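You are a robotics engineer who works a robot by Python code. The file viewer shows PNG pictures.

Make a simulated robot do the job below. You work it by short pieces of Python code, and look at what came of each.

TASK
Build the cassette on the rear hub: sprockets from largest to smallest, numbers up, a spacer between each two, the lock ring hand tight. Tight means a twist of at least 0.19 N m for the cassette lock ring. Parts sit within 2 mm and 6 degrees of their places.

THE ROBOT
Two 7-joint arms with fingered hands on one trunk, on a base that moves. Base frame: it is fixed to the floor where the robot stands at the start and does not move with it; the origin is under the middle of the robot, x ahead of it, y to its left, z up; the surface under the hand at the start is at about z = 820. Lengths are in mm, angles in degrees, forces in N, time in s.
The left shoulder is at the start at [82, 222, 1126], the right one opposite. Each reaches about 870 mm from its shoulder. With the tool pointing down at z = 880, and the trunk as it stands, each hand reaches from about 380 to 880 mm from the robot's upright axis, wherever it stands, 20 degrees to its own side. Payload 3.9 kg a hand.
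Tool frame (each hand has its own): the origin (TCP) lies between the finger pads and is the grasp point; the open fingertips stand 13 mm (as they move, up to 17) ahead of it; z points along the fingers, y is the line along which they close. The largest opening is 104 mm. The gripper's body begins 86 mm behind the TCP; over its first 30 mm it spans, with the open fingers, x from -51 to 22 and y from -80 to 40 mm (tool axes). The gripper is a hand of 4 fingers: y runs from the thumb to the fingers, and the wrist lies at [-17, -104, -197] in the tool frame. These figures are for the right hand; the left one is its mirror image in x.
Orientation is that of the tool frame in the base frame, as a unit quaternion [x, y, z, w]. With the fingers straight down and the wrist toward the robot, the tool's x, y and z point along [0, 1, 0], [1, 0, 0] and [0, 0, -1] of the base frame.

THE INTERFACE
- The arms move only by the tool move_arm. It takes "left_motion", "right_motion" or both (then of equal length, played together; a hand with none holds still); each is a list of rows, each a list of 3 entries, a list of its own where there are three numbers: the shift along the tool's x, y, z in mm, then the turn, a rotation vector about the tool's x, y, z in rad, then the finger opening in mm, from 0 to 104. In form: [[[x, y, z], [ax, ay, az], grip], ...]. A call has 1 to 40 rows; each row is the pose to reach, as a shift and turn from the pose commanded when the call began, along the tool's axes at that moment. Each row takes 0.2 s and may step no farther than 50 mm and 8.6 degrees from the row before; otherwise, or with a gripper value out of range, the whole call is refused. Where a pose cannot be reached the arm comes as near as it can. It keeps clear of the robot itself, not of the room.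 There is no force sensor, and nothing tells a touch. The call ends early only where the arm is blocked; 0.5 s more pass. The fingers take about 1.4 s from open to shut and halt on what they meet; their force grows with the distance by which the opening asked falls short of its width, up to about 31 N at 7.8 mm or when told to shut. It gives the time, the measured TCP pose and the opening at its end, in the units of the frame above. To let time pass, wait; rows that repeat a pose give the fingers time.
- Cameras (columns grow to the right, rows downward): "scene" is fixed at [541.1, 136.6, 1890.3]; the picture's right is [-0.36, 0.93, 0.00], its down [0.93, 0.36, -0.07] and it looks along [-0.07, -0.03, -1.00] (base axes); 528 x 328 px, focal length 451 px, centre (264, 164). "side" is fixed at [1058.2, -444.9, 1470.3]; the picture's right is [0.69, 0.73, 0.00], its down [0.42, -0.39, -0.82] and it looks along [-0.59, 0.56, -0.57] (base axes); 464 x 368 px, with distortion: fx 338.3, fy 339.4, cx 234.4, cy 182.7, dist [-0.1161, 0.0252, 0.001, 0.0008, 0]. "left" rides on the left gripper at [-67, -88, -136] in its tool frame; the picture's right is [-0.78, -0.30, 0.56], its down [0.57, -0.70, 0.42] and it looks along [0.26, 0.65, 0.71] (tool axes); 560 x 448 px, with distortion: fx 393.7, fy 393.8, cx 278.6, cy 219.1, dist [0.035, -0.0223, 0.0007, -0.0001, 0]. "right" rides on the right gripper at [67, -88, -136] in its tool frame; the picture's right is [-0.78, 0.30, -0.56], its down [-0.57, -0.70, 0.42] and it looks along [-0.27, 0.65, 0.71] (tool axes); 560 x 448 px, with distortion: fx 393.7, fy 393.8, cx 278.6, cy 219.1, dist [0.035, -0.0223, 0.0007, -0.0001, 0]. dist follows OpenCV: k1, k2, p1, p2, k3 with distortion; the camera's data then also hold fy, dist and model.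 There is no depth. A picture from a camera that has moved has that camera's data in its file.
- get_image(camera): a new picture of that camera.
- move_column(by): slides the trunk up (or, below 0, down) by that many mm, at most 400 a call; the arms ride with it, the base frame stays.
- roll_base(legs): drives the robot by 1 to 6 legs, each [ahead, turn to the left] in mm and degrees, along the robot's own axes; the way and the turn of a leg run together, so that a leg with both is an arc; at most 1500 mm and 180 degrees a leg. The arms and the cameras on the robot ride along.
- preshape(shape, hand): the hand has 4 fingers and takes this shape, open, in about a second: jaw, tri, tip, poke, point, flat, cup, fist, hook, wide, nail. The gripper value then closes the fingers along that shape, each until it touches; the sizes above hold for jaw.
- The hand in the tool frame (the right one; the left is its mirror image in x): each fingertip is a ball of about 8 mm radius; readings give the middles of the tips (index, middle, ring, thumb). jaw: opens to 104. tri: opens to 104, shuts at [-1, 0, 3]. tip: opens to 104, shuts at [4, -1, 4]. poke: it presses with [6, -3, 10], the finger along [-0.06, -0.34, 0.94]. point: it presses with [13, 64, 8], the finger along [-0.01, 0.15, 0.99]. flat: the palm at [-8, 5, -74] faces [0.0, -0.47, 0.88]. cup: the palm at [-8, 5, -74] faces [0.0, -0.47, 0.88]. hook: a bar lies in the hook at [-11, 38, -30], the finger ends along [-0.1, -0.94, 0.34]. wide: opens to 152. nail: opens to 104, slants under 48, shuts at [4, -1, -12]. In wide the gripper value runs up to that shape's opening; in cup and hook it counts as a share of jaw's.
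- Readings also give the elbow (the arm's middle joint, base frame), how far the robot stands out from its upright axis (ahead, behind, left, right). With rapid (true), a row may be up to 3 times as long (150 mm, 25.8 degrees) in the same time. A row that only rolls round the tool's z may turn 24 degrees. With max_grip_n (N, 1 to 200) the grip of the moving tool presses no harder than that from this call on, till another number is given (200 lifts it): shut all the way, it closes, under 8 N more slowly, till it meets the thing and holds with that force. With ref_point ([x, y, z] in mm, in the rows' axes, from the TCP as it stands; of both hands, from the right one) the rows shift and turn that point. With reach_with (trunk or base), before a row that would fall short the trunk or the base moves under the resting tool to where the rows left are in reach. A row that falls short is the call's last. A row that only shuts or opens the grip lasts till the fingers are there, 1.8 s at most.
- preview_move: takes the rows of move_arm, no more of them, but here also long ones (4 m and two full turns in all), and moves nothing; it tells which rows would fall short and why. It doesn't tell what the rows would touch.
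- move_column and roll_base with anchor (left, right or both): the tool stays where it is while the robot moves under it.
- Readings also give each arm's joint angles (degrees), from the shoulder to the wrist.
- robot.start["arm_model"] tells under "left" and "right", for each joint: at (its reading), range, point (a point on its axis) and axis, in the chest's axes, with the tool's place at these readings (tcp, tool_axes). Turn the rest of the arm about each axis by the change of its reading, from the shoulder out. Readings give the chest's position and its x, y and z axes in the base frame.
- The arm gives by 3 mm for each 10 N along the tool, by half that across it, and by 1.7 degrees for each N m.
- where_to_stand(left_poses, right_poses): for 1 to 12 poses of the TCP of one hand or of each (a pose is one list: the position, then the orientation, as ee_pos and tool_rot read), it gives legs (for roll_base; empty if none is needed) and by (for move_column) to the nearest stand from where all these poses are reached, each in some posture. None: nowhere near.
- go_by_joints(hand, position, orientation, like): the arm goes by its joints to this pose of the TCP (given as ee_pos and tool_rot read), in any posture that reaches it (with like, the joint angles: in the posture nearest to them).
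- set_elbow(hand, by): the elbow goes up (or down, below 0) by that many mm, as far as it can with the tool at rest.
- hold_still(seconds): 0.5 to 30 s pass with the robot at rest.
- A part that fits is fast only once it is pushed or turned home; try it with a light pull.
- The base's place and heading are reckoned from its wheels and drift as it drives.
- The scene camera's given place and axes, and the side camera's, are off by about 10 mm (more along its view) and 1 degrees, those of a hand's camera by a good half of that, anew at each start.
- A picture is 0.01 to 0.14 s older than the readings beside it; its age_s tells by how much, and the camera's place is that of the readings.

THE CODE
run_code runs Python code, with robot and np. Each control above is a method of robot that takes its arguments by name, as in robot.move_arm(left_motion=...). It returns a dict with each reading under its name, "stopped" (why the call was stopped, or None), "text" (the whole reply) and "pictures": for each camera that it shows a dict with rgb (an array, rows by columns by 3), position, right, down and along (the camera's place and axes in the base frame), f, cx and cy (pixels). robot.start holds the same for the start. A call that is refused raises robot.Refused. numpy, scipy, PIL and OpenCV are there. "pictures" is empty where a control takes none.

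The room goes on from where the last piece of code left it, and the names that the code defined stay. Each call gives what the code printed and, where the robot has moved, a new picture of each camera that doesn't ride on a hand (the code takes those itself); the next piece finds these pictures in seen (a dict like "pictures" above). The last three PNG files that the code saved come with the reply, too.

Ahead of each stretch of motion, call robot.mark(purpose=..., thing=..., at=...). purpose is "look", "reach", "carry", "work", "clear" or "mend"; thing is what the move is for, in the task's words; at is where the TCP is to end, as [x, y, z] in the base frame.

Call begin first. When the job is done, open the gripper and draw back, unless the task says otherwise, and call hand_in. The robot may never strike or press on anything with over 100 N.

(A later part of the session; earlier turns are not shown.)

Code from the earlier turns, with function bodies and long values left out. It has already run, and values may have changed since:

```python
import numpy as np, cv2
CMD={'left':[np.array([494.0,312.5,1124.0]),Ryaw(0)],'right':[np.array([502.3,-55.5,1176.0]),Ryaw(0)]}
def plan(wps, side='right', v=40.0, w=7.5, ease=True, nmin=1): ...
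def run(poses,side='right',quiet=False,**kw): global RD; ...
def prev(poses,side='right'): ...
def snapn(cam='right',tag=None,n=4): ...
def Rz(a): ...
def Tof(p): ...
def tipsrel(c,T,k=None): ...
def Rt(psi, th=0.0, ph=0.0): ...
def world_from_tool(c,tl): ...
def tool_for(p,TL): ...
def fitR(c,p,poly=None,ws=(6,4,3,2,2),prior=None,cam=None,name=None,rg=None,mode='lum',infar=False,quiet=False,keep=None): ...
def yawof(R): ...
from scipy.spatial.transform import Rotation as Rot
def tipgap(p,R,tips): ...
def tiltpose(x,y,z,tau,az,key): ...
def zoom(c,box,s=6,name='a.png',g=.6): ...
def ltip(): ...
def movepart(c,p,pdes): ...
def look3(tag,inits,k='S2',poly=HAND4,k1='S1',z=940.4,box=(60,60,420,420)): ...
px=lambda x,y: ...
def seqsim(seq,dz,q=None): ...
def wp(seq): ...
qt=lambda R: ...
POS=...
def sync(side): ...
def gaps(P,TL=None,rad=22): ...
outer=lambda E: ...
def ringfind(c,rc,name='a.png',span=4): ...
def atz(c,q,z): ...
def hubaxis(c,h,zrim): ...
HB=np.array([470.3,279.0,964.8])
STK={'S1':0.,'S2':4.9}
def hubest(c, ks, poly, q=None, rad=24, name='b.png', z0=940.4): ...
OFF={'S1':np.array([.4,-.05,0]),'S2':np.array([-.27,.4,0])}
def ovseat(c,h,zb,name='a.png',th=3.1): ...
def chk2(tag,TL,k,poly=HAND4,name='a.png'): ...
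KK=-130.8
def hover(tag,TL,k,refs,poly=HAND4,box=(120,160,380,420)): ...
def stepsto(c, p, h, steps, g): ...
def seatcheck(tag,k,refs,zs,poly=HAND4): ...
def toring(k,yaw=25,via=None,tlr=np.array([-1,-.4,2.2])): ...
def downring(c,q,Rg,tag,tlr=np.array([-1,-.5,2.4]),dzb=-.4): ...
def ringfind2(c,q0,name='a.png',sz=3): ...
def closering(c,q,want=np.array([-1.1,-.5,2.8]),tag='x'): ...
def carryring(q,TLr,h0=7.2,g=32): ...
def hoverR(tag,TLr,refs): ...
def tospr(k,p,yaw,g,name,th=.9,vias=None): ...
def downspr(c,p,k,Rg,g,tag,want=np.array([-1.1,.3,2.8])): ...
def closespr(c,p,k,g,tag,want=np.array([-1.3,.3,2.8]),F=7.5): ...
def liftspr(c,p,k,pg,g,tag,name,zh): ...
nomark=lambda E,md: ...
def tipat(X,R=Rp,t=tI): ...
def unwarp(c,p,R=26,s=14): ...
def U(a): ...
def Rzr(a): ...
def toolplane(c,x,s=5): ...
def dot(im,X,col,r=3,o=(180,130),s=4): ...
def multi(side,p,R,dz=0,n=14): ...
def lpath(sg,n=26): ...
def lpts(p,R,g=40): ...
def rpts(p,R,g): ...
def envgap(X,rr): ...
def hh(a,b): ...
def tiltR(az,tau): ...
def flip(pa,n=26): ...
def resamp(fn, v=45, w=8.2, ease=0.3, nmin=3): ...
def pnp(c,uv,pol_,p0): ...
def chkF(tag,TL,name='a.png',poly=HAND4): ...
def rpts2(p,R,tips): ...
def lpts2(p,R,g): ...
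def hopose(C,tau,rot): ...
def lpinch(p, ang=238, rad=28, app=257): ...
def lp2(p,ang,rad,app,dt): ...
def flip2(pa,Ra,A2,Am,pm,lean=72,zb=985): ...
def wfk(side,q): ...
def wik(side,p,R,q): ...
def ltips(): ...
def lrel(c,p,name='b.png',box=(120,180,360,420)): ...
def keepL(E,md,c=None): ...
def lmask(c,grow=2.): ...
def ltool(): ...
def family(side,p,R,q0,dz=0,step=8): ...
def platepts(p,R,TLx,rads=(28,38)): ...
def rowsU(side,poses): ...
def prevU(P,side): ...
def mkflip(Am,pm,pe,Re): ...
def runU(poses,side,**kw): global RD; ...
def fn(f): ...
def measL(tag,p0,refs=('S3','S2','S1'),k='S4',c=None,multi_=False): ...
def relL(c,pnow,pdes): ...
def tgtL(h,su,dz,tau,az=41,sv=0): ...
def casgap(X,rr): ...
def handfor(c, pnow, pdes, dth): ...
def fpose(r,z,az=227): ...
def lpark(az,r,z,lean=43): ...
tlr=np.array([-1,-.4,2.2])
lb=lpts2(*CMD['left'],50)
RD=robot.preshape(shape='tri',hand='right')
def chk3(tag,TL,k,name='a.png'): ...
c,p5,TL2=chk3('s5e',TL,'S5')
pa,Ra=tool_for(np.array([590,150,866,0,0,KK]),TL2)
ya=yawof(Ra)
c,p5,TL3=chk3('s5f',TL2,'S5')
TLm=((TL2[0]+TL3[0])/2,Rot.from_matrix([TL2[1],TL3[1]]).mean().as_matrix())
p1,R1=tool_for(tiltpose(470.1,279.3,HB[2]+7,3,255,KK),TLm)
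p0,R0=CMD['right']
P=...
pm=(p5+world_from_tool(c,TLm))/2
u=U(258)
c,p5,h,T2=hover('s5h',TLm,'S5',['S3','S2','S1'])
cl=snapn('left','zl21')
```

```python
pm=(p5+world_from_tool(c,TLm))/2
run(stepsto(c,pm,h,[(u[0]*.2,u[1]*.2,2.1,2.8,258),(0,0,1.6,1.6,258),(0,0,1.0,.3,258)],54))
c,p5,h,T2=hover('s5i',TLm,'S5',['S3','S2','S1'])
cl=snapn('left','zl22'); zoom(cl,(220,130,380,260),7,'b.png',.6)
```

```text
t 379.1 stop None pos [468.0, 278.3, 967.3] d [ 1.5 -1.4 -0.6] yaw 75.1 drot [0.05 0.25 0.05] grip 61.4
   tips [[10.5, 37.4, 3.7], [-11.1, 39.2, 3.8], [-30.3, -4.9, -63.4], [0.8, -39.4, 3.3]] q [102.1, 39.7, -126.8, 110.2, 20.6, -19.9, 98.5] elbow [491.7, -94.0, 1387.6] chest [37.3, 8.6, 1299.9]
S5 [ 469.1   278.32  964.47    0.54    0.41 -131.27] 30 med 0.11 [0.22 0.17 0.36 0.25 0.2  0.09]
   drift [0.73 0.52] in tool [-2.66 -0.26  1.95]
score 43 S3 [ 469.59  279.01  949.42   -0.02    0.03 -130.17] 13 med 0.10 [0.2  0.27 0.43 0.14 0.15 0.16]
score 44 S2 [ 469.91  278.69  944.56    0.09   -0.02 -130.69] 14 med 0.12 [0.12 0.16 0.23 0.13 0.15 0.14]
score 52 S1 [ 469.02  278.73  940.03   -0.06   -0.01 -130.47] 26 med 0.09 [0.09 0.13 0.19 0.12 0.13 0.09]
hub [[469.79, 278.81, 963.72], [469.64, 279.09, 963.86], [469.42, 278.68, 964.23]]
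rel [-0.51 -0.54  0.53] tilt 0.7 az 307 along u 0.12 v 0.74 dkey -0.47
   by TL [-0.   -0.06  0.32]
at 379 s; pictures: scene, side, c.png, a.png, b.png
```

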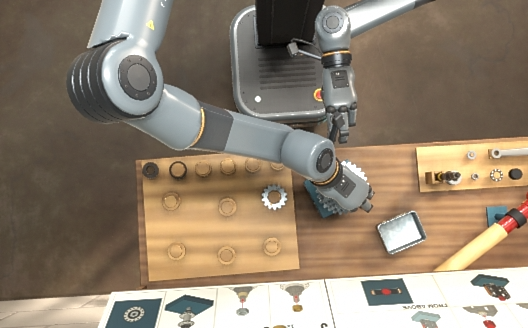

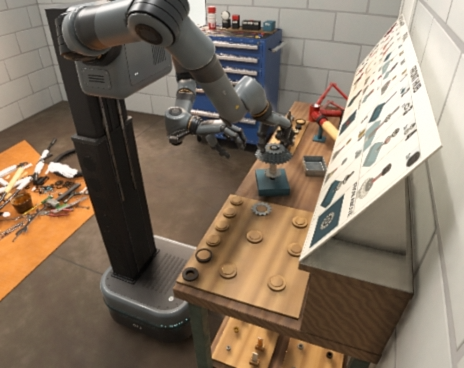

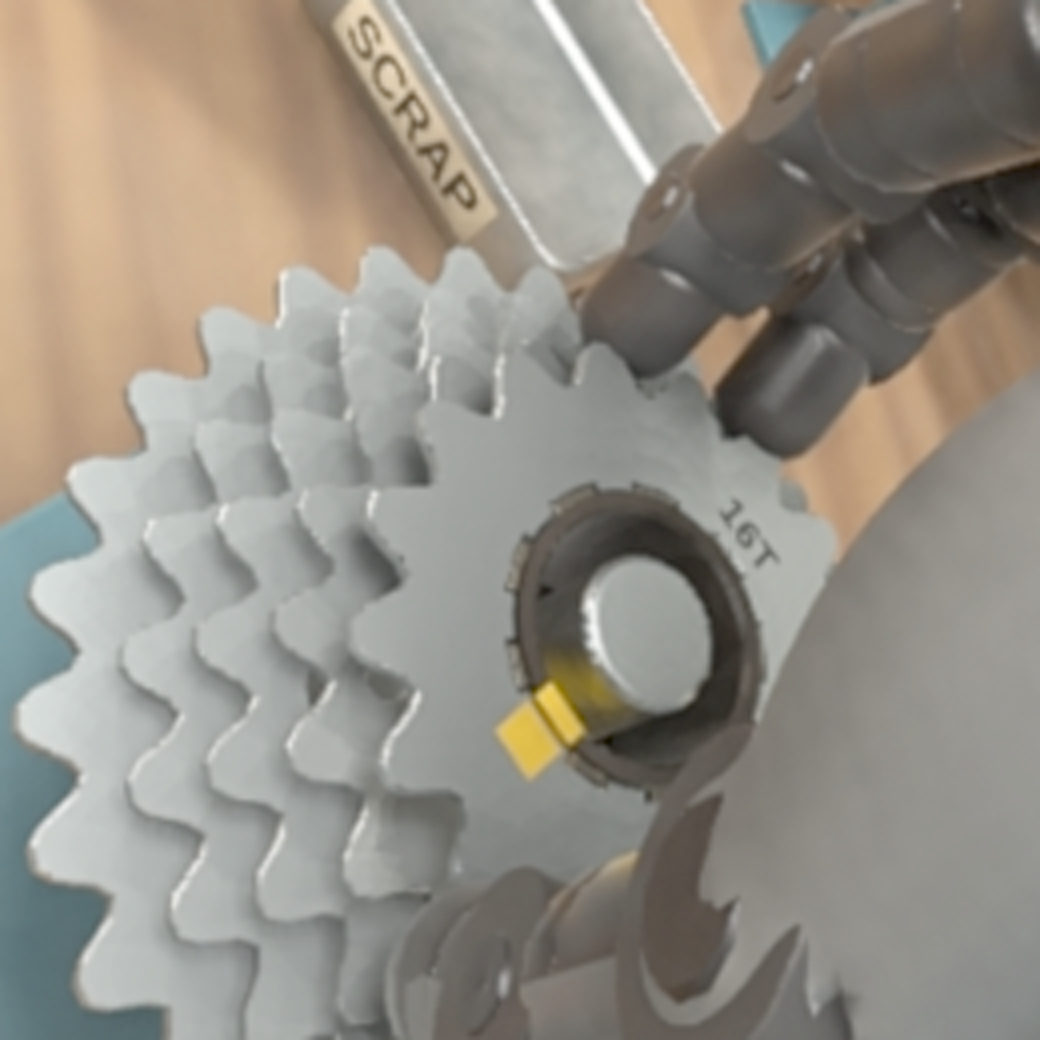

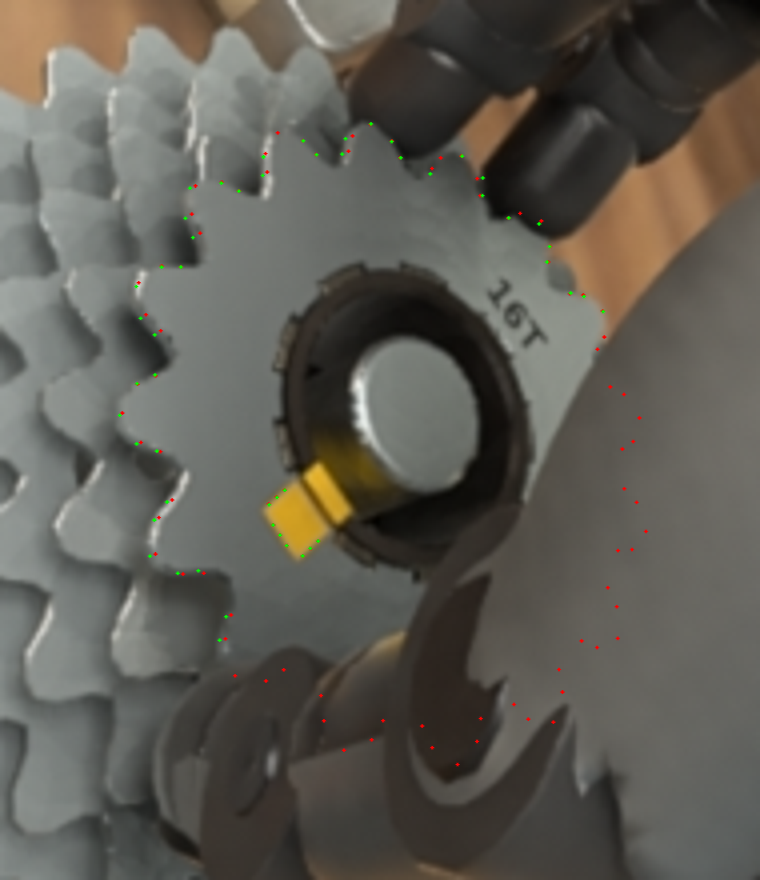

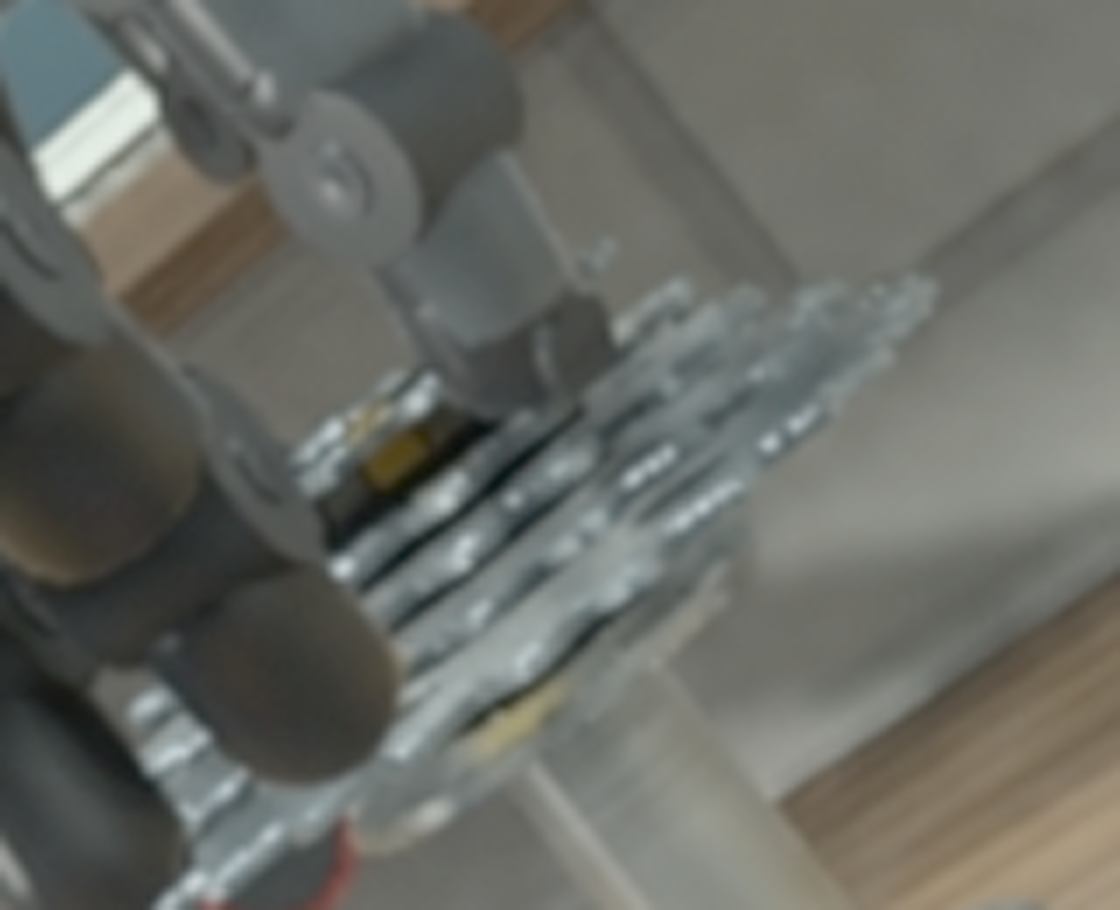

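```python
p0,R0=CMD['right']; R1=Rz(.4)@R0; d=np.array([-.35,-.35,0])
run([(p0+d+[0,0,-.6],R1,54),(p0+d+[0,0,-1.4],R1,54)])
c,p5,h,T2=hover('s5j',TLm,'S5',['S3','S2','S1'])
```

```text
t 379.6 stop None pos [466.9, 278.3, 967.6] d [ 0.7 -1.1  1.1] yaw 75.1 drot [ 0.14  0.12 -0.35] grip 61.4
   tips [[10.5, 37.4, 3.7], [-11.1, 39.2, 3.8], [-30.3, -4.9, -63.4], [0.8, -39.4, 3.3]] q [101.9, 39.7, -126.7, 110.1, 20.5, -20.1, 98.5] elbow [490.2, -93.8, 1385.9] chest [37.5, 8.6, 1299.9]
S5 [ 469.99  277.41  965.19    0.5     0.43 -131.4 ] 29 med 0.07 [0.21 0.17 0.34 0.24 0.2  0.09]
   drift [1.11 0.75] in tool [-2.47 -0.38  1.53]
score 38 S3 [ 470.3   278.4   950.69    0.05   -0.06 -129.99] 12 med 0.21 [0.2  0.28 0.45 0.14 0.15 0.18]
score 50 S2 [ 470.99  278.14  945.21    0.04    0.01 -130.76] 15 med 0.12 [0.12 0.17 0.23 0.13 0.14 0.15]
score 57 S1 [ 470.01  278.41  940.78    0.01   -0.08 -130.29] 28 med 0.12 [0.09 0.12 0.19 0.12 0.12 0.08]
hub [[470.5, 278.2, 964.99], [470.72, 278.54, 964.51], [470.41, 278.36, 964.98]]
rel [-0.56 -0.95  0.36] tilt 0.7 az 310 along u 0.36 v 1.04 dkey -0.60
   by TL [ 0.17 -0.4  -0.27]
at 380 s; pictures: scene, side, c.png, a.png, b.png
```

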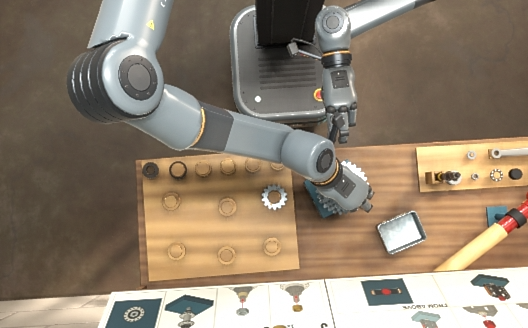

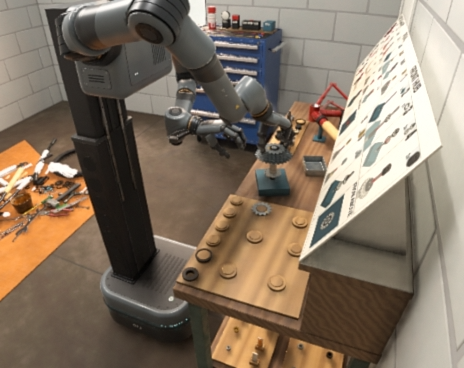

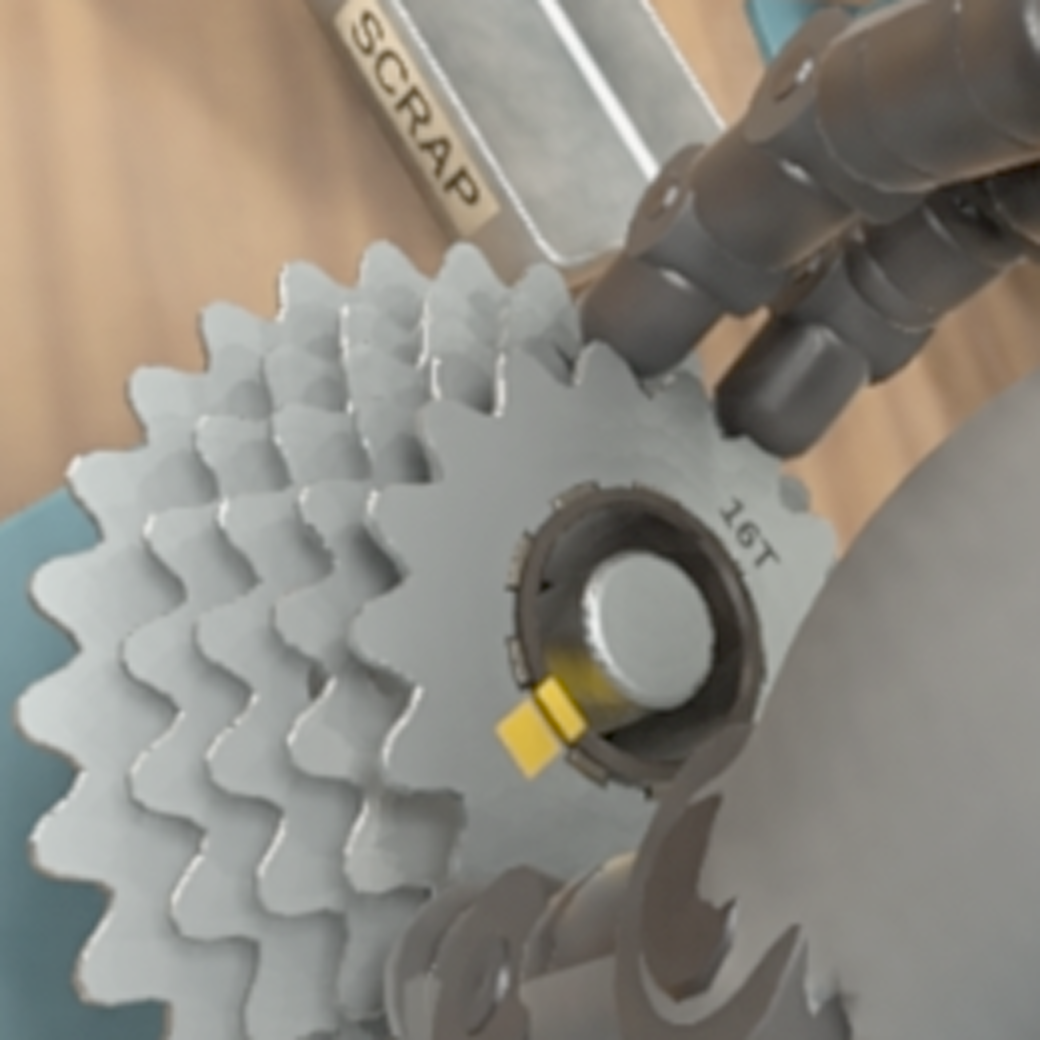

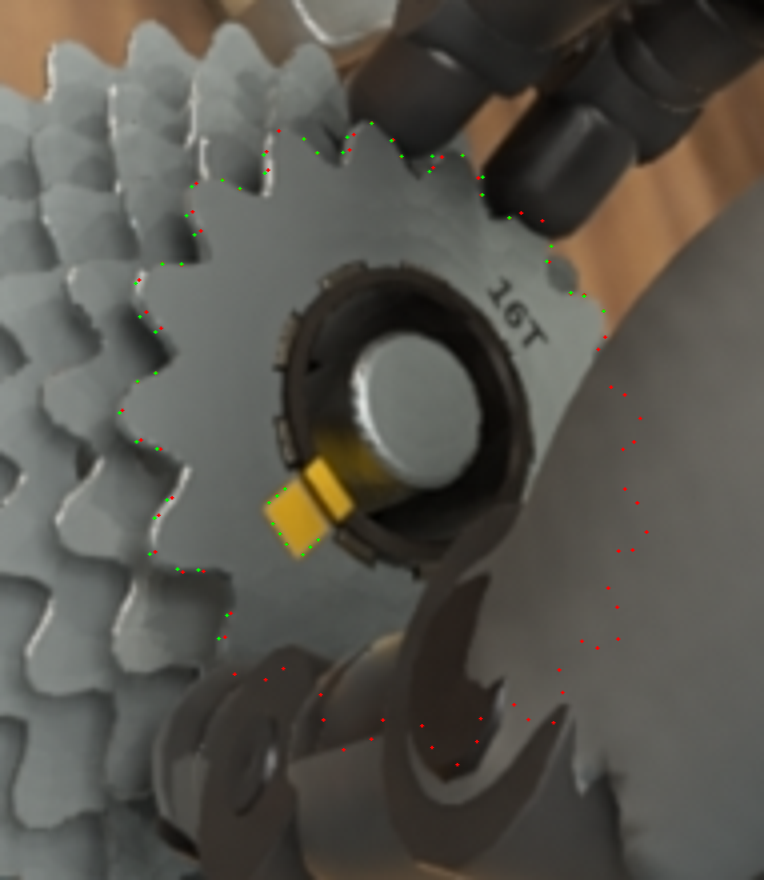

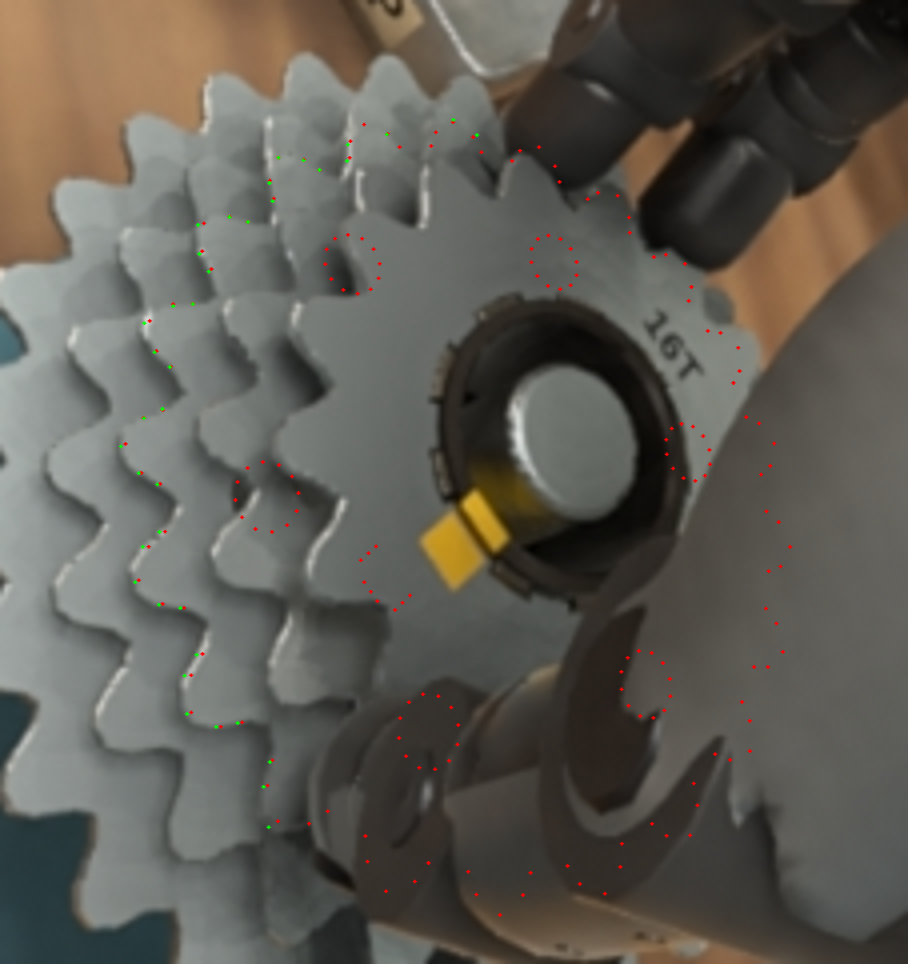

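```python
p0,R0=CMD['right']; robot.mark(purpose='clear',thing='16T sprocket',at=list((p0+[0,0,18]).round()))
run([(p0+[0,0,.5],R0,70),(p0+[0,0,1.5],R0,80),(p0+[0,0,8],R0,80),(p0+[0,0,18],R0,80)])
c,p5,h=seatcheck('s5k','S5',['S3','S2','S1'],19.8)
cl=snapn('left','zl23'); zoom(cl,(220,130,380,260),7,'b.png',.6)
```

```text
t 381.5 stop None pos [465.8, 278.9, 982.6] d [-0.4 -0.5 -1.9] yaw 75.1 drot [ 0.16  0.24 -0.35] grip 80.3
   tips [[10.8, 46.4, 3.9], [-11.0, 47.3, 3.8], [-28.9, -7.2, -53.3], [-0.4, -48.6, 3.1]] q [105.3, 40.5, -127.3, 112.0, 23.0, -19.4, 98.0] elbow [487.2, -95.6, 1404.1] chest [37.7, 8.6, 1299.9]
score 43 S5 [ 469.99  278.3   960.91    0.8     0.36 -130.05] 37 med 0.12 [0.17 0.13 0.31 0.28 0.23 0.07]
score 43 S3 [ 470.53  278.84  950.05    0.13   -0.04 -129.89] 14 med 0.14 [0.17 0.2  0.3  0.14 0.15 0.2 ]
score 38 S2 [ 470.9   279.31  947.53    0.25   -0.54 -128.82] 36 med 0.62 [0.17 0.15 0.28 0.14 0.12 0.07]
score 75 S1 [ 469.69  278.26  941.17    0.06    0.15 -130.4 ] 38 med 0.09 [0.09 0.09 0.18 0.12 0.09 0.04]
hub [[470.73, 278.64, 964.35], [470.63, 279.71, 966.83], [470.09, 278.21, 965.37]]
rel [-0.49 -0.55 -4.61] tilt 0.9 az 295 along u 0.30 v 0.67 dkey 0.75
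over S1 19.59
at 382 s; pictures: scene, side, c.png, a.png, b.png
```

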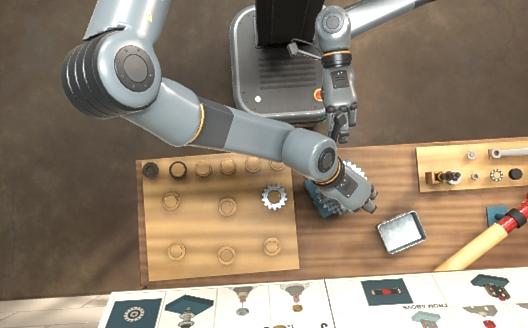

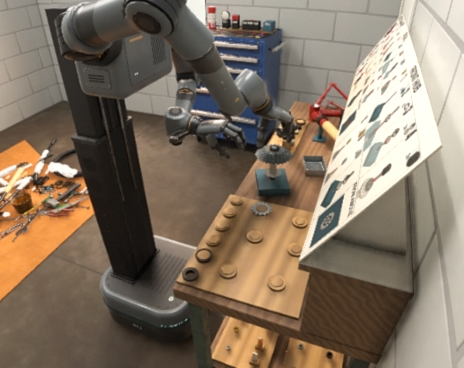

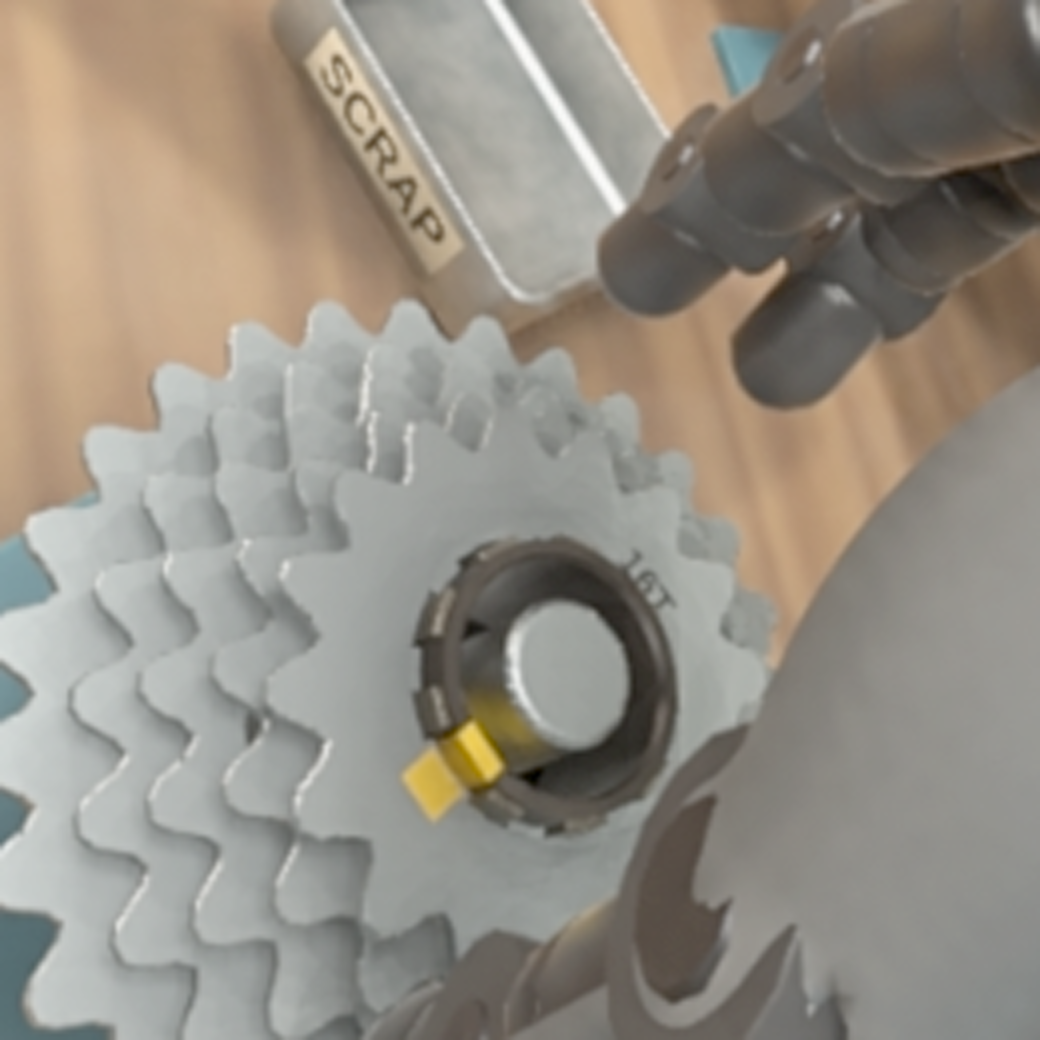

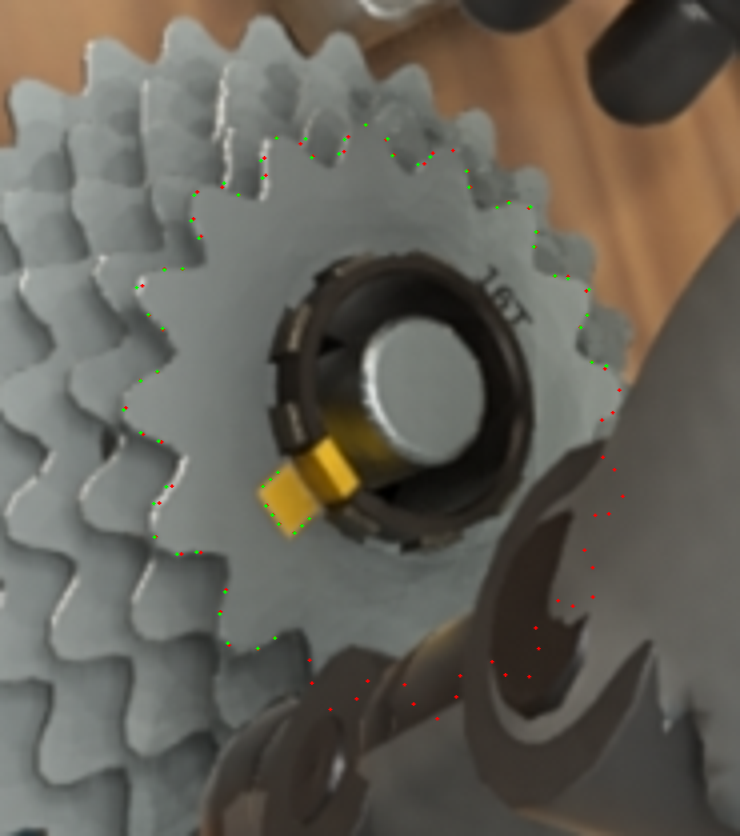

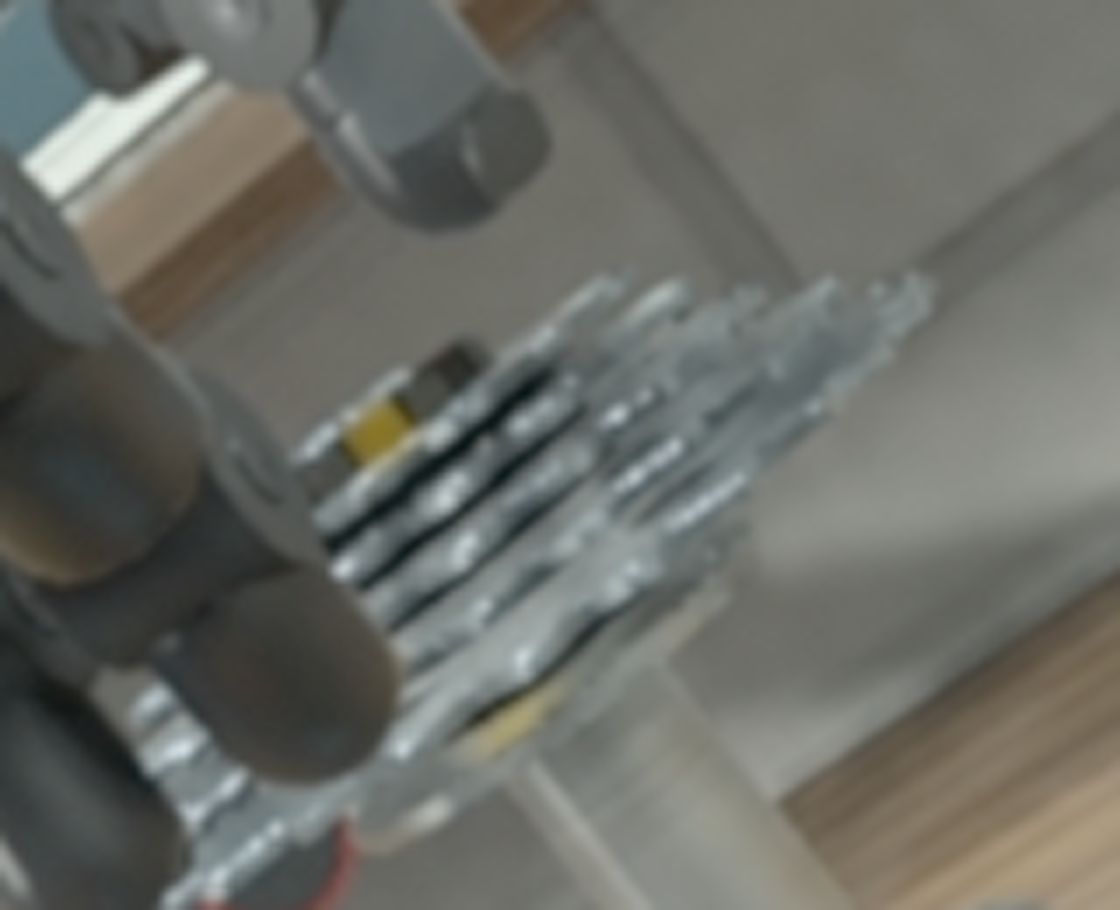

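```python
STK['S5']=19.8; OFF['S5']=np.array([.2,.1,0])
p0,R0=CMD['right']; Rg=Rt(25,1.0); rc=POS['R1']+[0,-3.3,.8]; hov=rc-Rg@tlr+[0,0,22]
P=plan([(np.array([480,245,992.]),Rt(72,.5),76),(np.array([530,110,975.]),Rt(52,1),66),(np.r_[hov[:2]+[-4,20],898],Rt(29,1),58),(hov,Rg,56)],v=36,w=6.3)
gaps(P); g_=min(hh(rpts(*x),lb) for x in P); t=prev(P); print(t[:25],g_); assert g_>25 and t.startswith('every')
robot.mark(purpose='reach',thing='spacer',at=list((hov-[0,0,22]).round()))
run(P)
c=snapn('right','r5a',4); q=ringfind(c,rc,span=4); tipsrel(c,Tof(q)); zoom(c,(160,160,480,448),3,'b.png')
```

```text
rows 15 min gaps hand/body/wrist/cam/poster/part [ 18. 110. 107. 171. 117.  99.] from row 3 [ 18. 113. 125. 183. 119.  99.]
every row is in reach
rig 66.88238786759423
t 385.0 stop None pos [571.3, -91.2, 864.1] d [ 1.1 -1.1 -0.9] yaw 24.7 drot [ 0.04 -0.07 -0.25] grip 56.2
   tips [[10.1, 35.8, 3.8], [-10.7, 34.9, 4.4], [-28.9, -7.2, -53.3], [0.0, -37.0, 3.6]] q [60.6, 90.3, -120.7, 118.5, -18.6, -32.8, 124.0] elbow [412.4, -363.0, 1325.9] chest [39.3, 8.3, 1298.6]
ring [570.47 -90.45 841.12  -0.02  -0.01] 51 med 0.06 [0.12 0.03 0.17 0.09 0.09]
   tip r 37.9 ang 39.9 h 20.0 
   tip r 37.4 ang 7.8 h 19.3 
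   tip r 30.3 ang -79.4 h 76.1 
   tip r 36.2 ang -154.7 h 18.7 
   in tool [ 0.21 -1.22 23.01] axis [0.2  1.12] tool [571.29 -90.38 864.15]
at 385 s; pictures: scene, side, a.png, b.png
```

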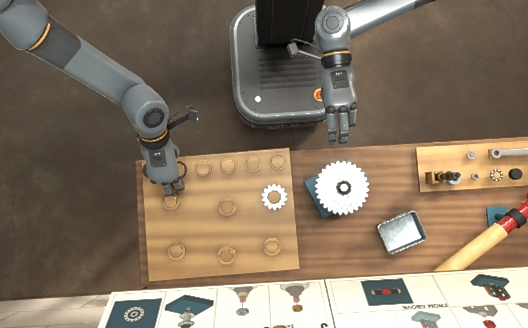

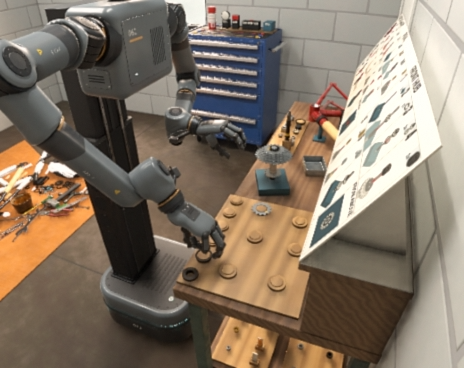

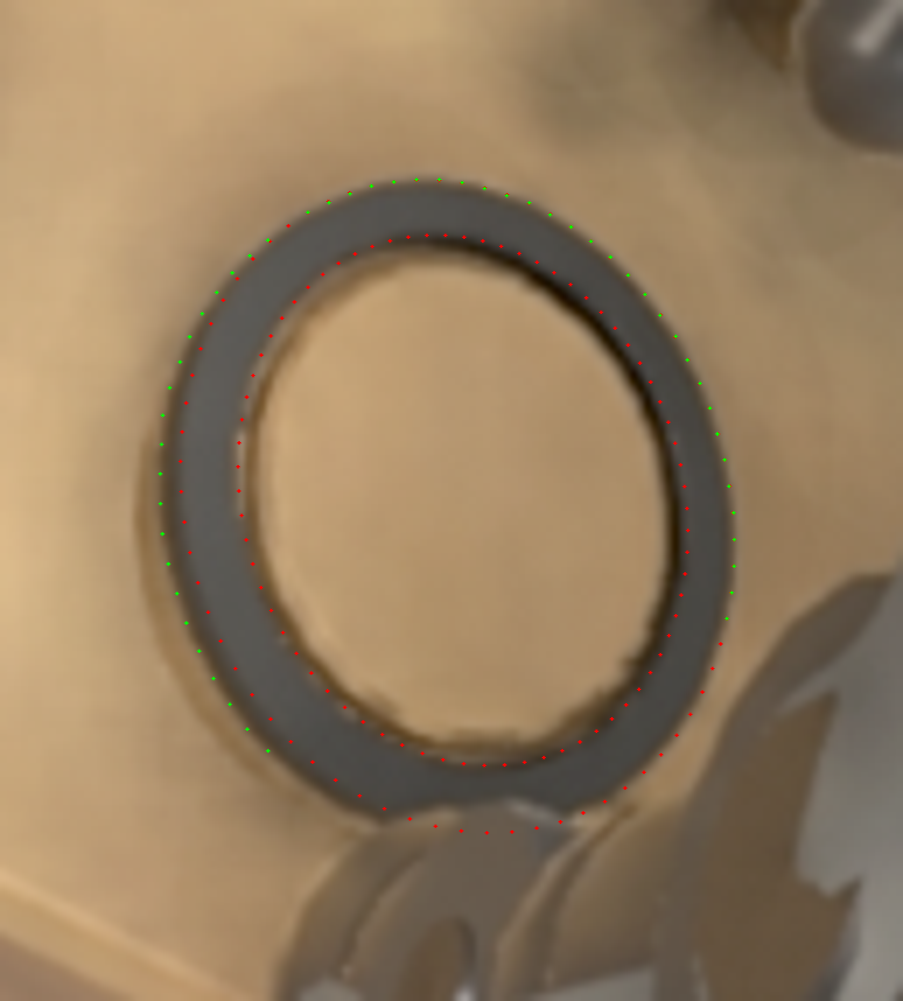

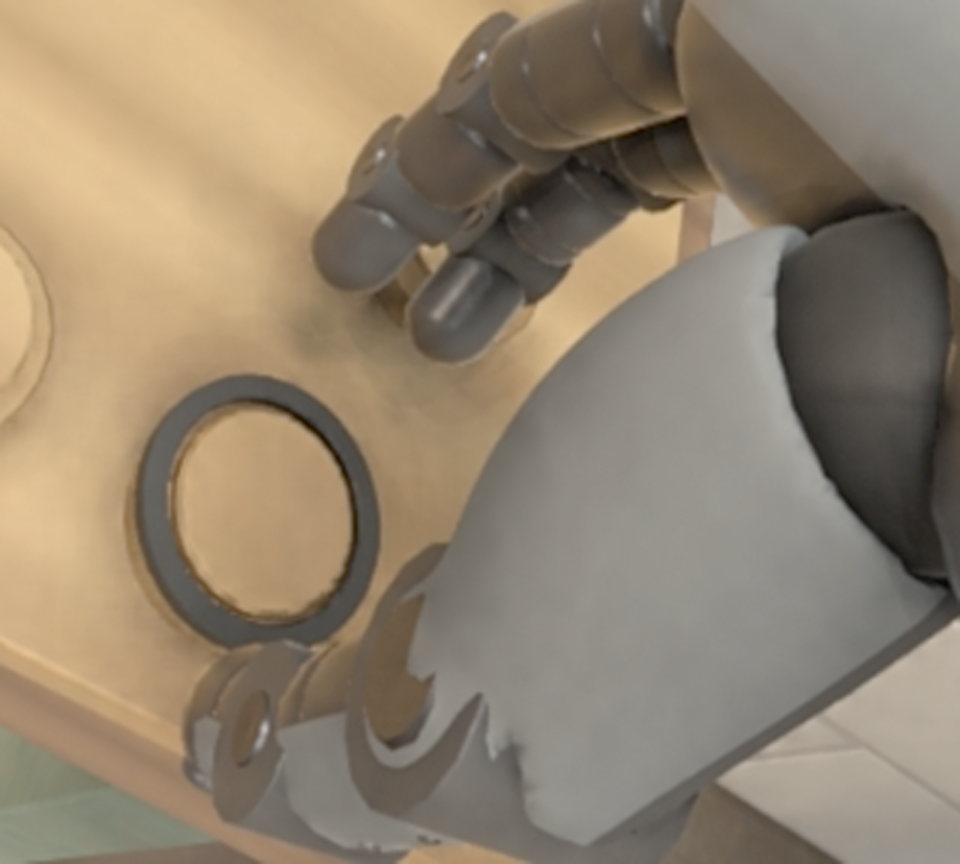

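```python
Rg=Rt(25,.7)
c2,q2=downring(c,q,Rg,'r5b',tlr=np.array([-1,-.3,3.6]))
```

```text
[569.4 -89.2 845.2]
t 386.0 stop None pos [569.6, -90.6, 845.5] d [ 0.2 -1.4  0.3] yaw 24.9 drot [-0.03  0.2  -0.09] grip 52.5
   tips [[10.3, 34.3, 3.5], [-11.0, 34.3, 2.5], [-28.9, -7.2, -53.3], [0.2, -35.4, 2.9]] q [58.1, 87.2, -119.5, 115.3, -19.9, -32.9, 126.1] elbow [417.1, -353.7, 1312.1] chest [39.1, 8.3, 1298.6]
ring [570.71 -90.96 841.59  -0.    -0.01] 34 med 0.05 [0.17 0.03 0.23 0.09 0.1 ]
   tip r 36.9 ang 43.7 h 0.7 
   tip r 36.2 ang 9.8 h 1.6 
   tip r 28.4 ang -79.6 h 57.0 
   tip r 34.8 ang -158.0 h 0.6 
   in tool [-1.59 -0.65  3.84] axis [0.21 0.56] tool [570.6  -89.27 845.45]
at 386 s; pictures: scene, side, a.png
```

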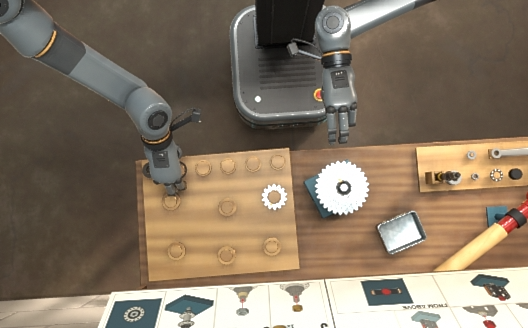

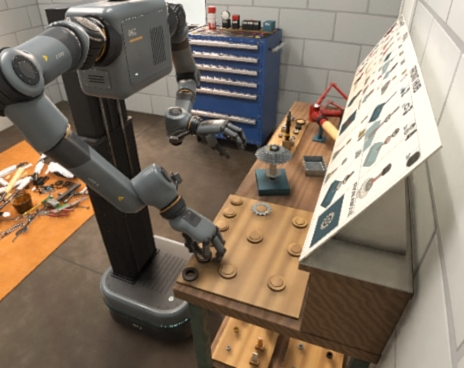

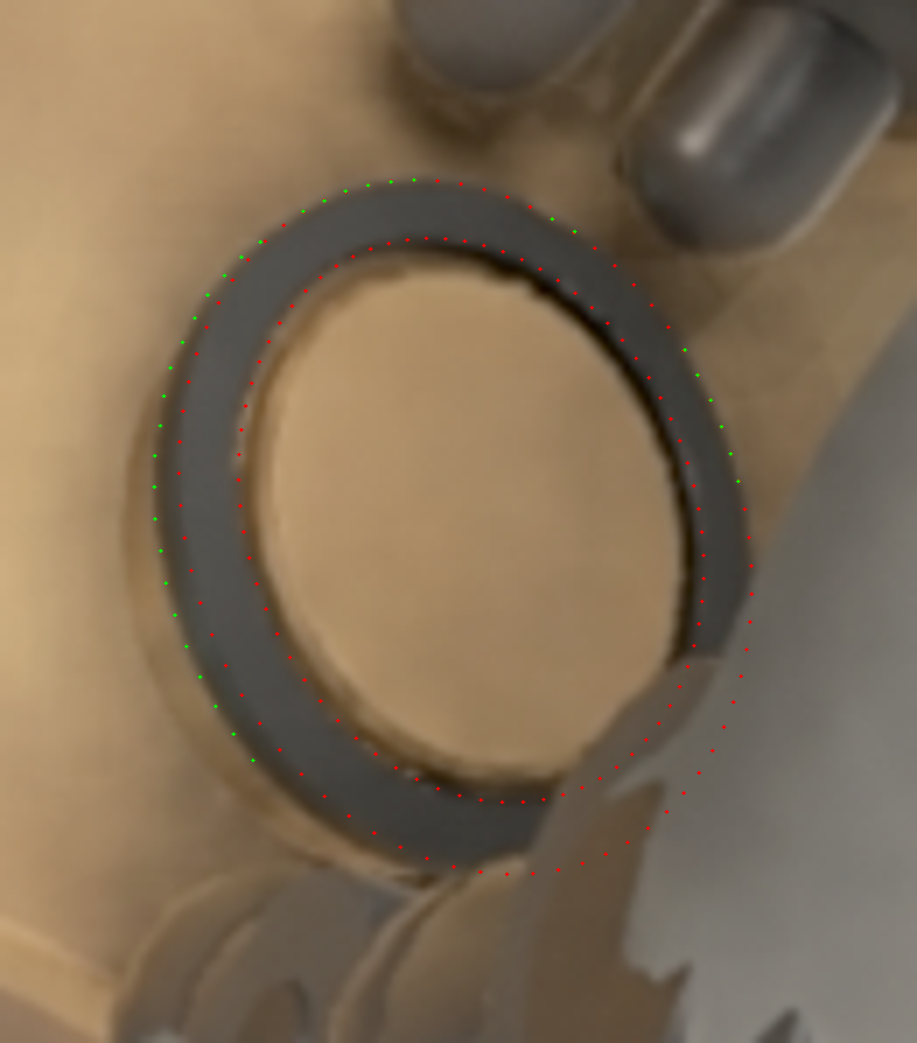

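```python
c3,q3,TLr=closering(c2,q2,want=np.array([-1.1,-.2,3.15]),tag='r5c')
```

```text
t 388.6 stop None pos [569.2, -88.5, 866.5] d [-0.  -0.7  0. ] yaw 24.9 drot [-0.03  0.2  -0.09] grip 35.8
   tips [[9.1, 25.4, 3.9], [-11.2, 26.5, 4.2], [-29.7, -5.0, -63.0], [0.2, -28.1, 3.3]] q [60.4, 90.3, -120.0, 119.2, -16.5, -33.0, 122.0] elbow [411.3, -361.1, 1323.1] chest [38.9, 8.4, 1298.5]
ring [570.49 -88.8  861.64   1.74  -3.21] 80 med 0.11 [0.24 0.04 0.32 0.17 0.21]
   tip r 27.5 ang 47.9 h -0.6 
   tip r 28.1 ang 5.1 h -0.9 
   tip r 28.0 ang -68.2 h 67.8 
   tip r 28.1 ang -158.9 h 2.8 
   in tool [-1.67  0.05  4.64] axis [-0.07 -2.96] tool [569.7  -87.34 866.29]
at 389 s; pictures: scene, side, a.png
```

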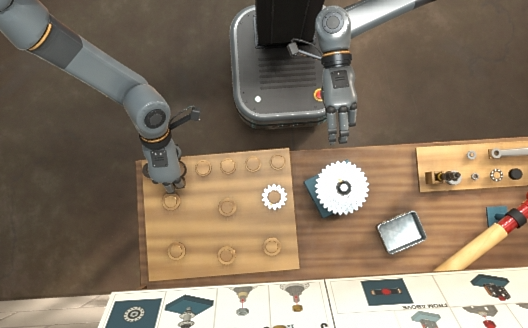

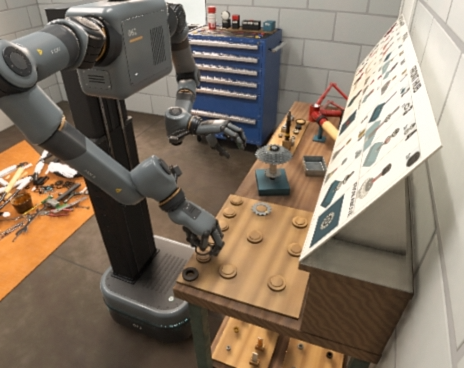

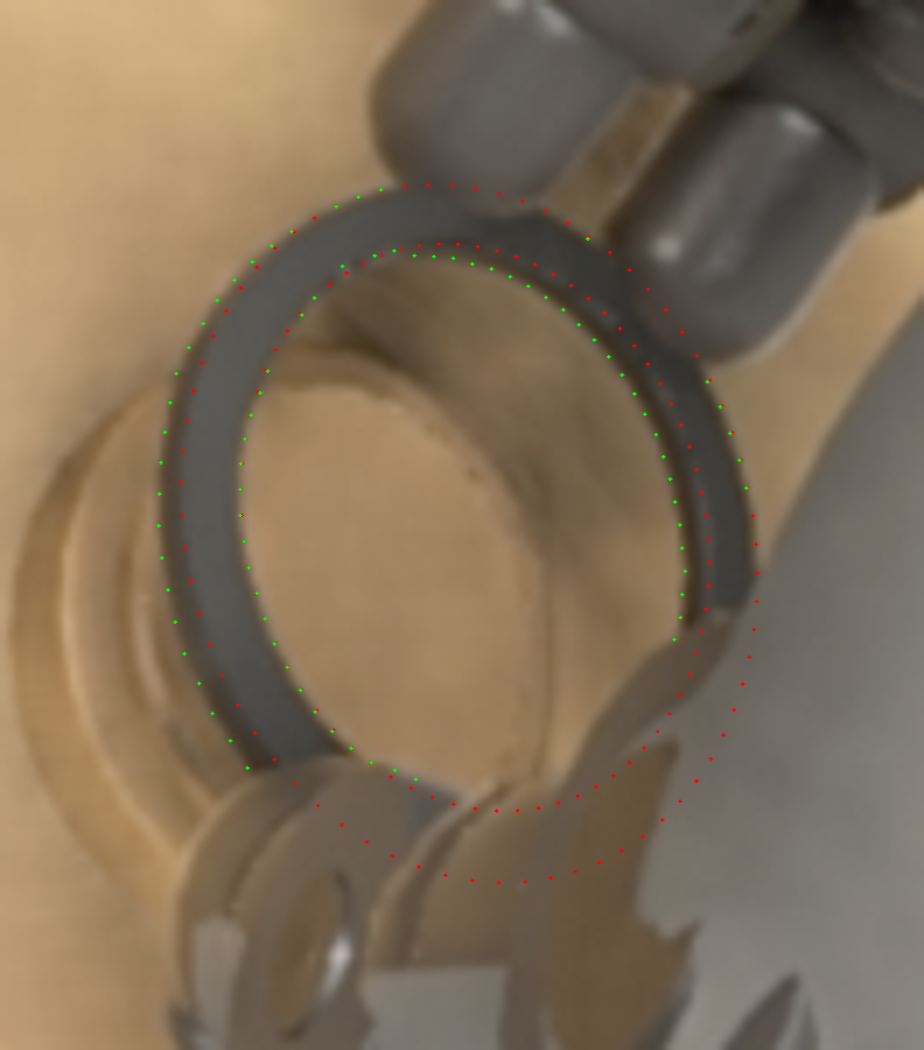

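```python
robot.mark(purpose='mend',thing='spacer',at=[569,-90,844])
p0,R0=CMD['right']; pb=p0-[0,2,22]
run([(pb+[0,.5,12],R0,32),(pb+[0,0,6],R0,32),(pb+[0,0,2.5],R0,32),(pb+[0,0,-.5],R0,32)])
c2=snapn('right','r5d',4); q2=fitR(c2,world_from_tool(c2,(np.array([-1.4,0,3.]),np.diag([1.,-1,-1]))),name='a.png',ws=(4,3,2,2),keep=outer,prior=(np.r_[570,-90,841,0,0],np.array([5,5,5,1.5,1.5]))); tipsrel(c2,Tof(q2))
```

```text
t 389.6 stop None pos [569.1, -90.2, 843.1] d [-0.1 -0.4 -0.9] yaw 24.9 drot [-0.03  0.2  -0.09] grip 35.8
   tips [[9.1, 25.4, 3.9], [-11.2, 26.5, 4.2], [-29.7, -5.0, -63.0], [0.2, -28.1, 3.3]] q [56.9, 87.1, -118.3, 115.1, -19.7, -32.8, 125.5] elbow [418.3, -354.2, 1309.7] chest [38.8, 8.4, 1298.6]
ring [571.04 -91.08 839.93   0.34  -1.2 ] 28 med 0.07 [0.6  0.06 0.82 0.38 0.59]
   tip r 27.6 ang 47.3 h -0.6 
   tip r 28.4 ang 4.7 h -1.0 
   tip r 29.0 ang -73.5 h 66.4 
   tip r 28.0 ang -158.2 h 0.4 
   in tool [-1.37 -0.15  3.48] axis [ 0.32 -0.5 ] tool [570.57 -89.8  843.41]
at 390 s; pictures: scene, side, a.png
```

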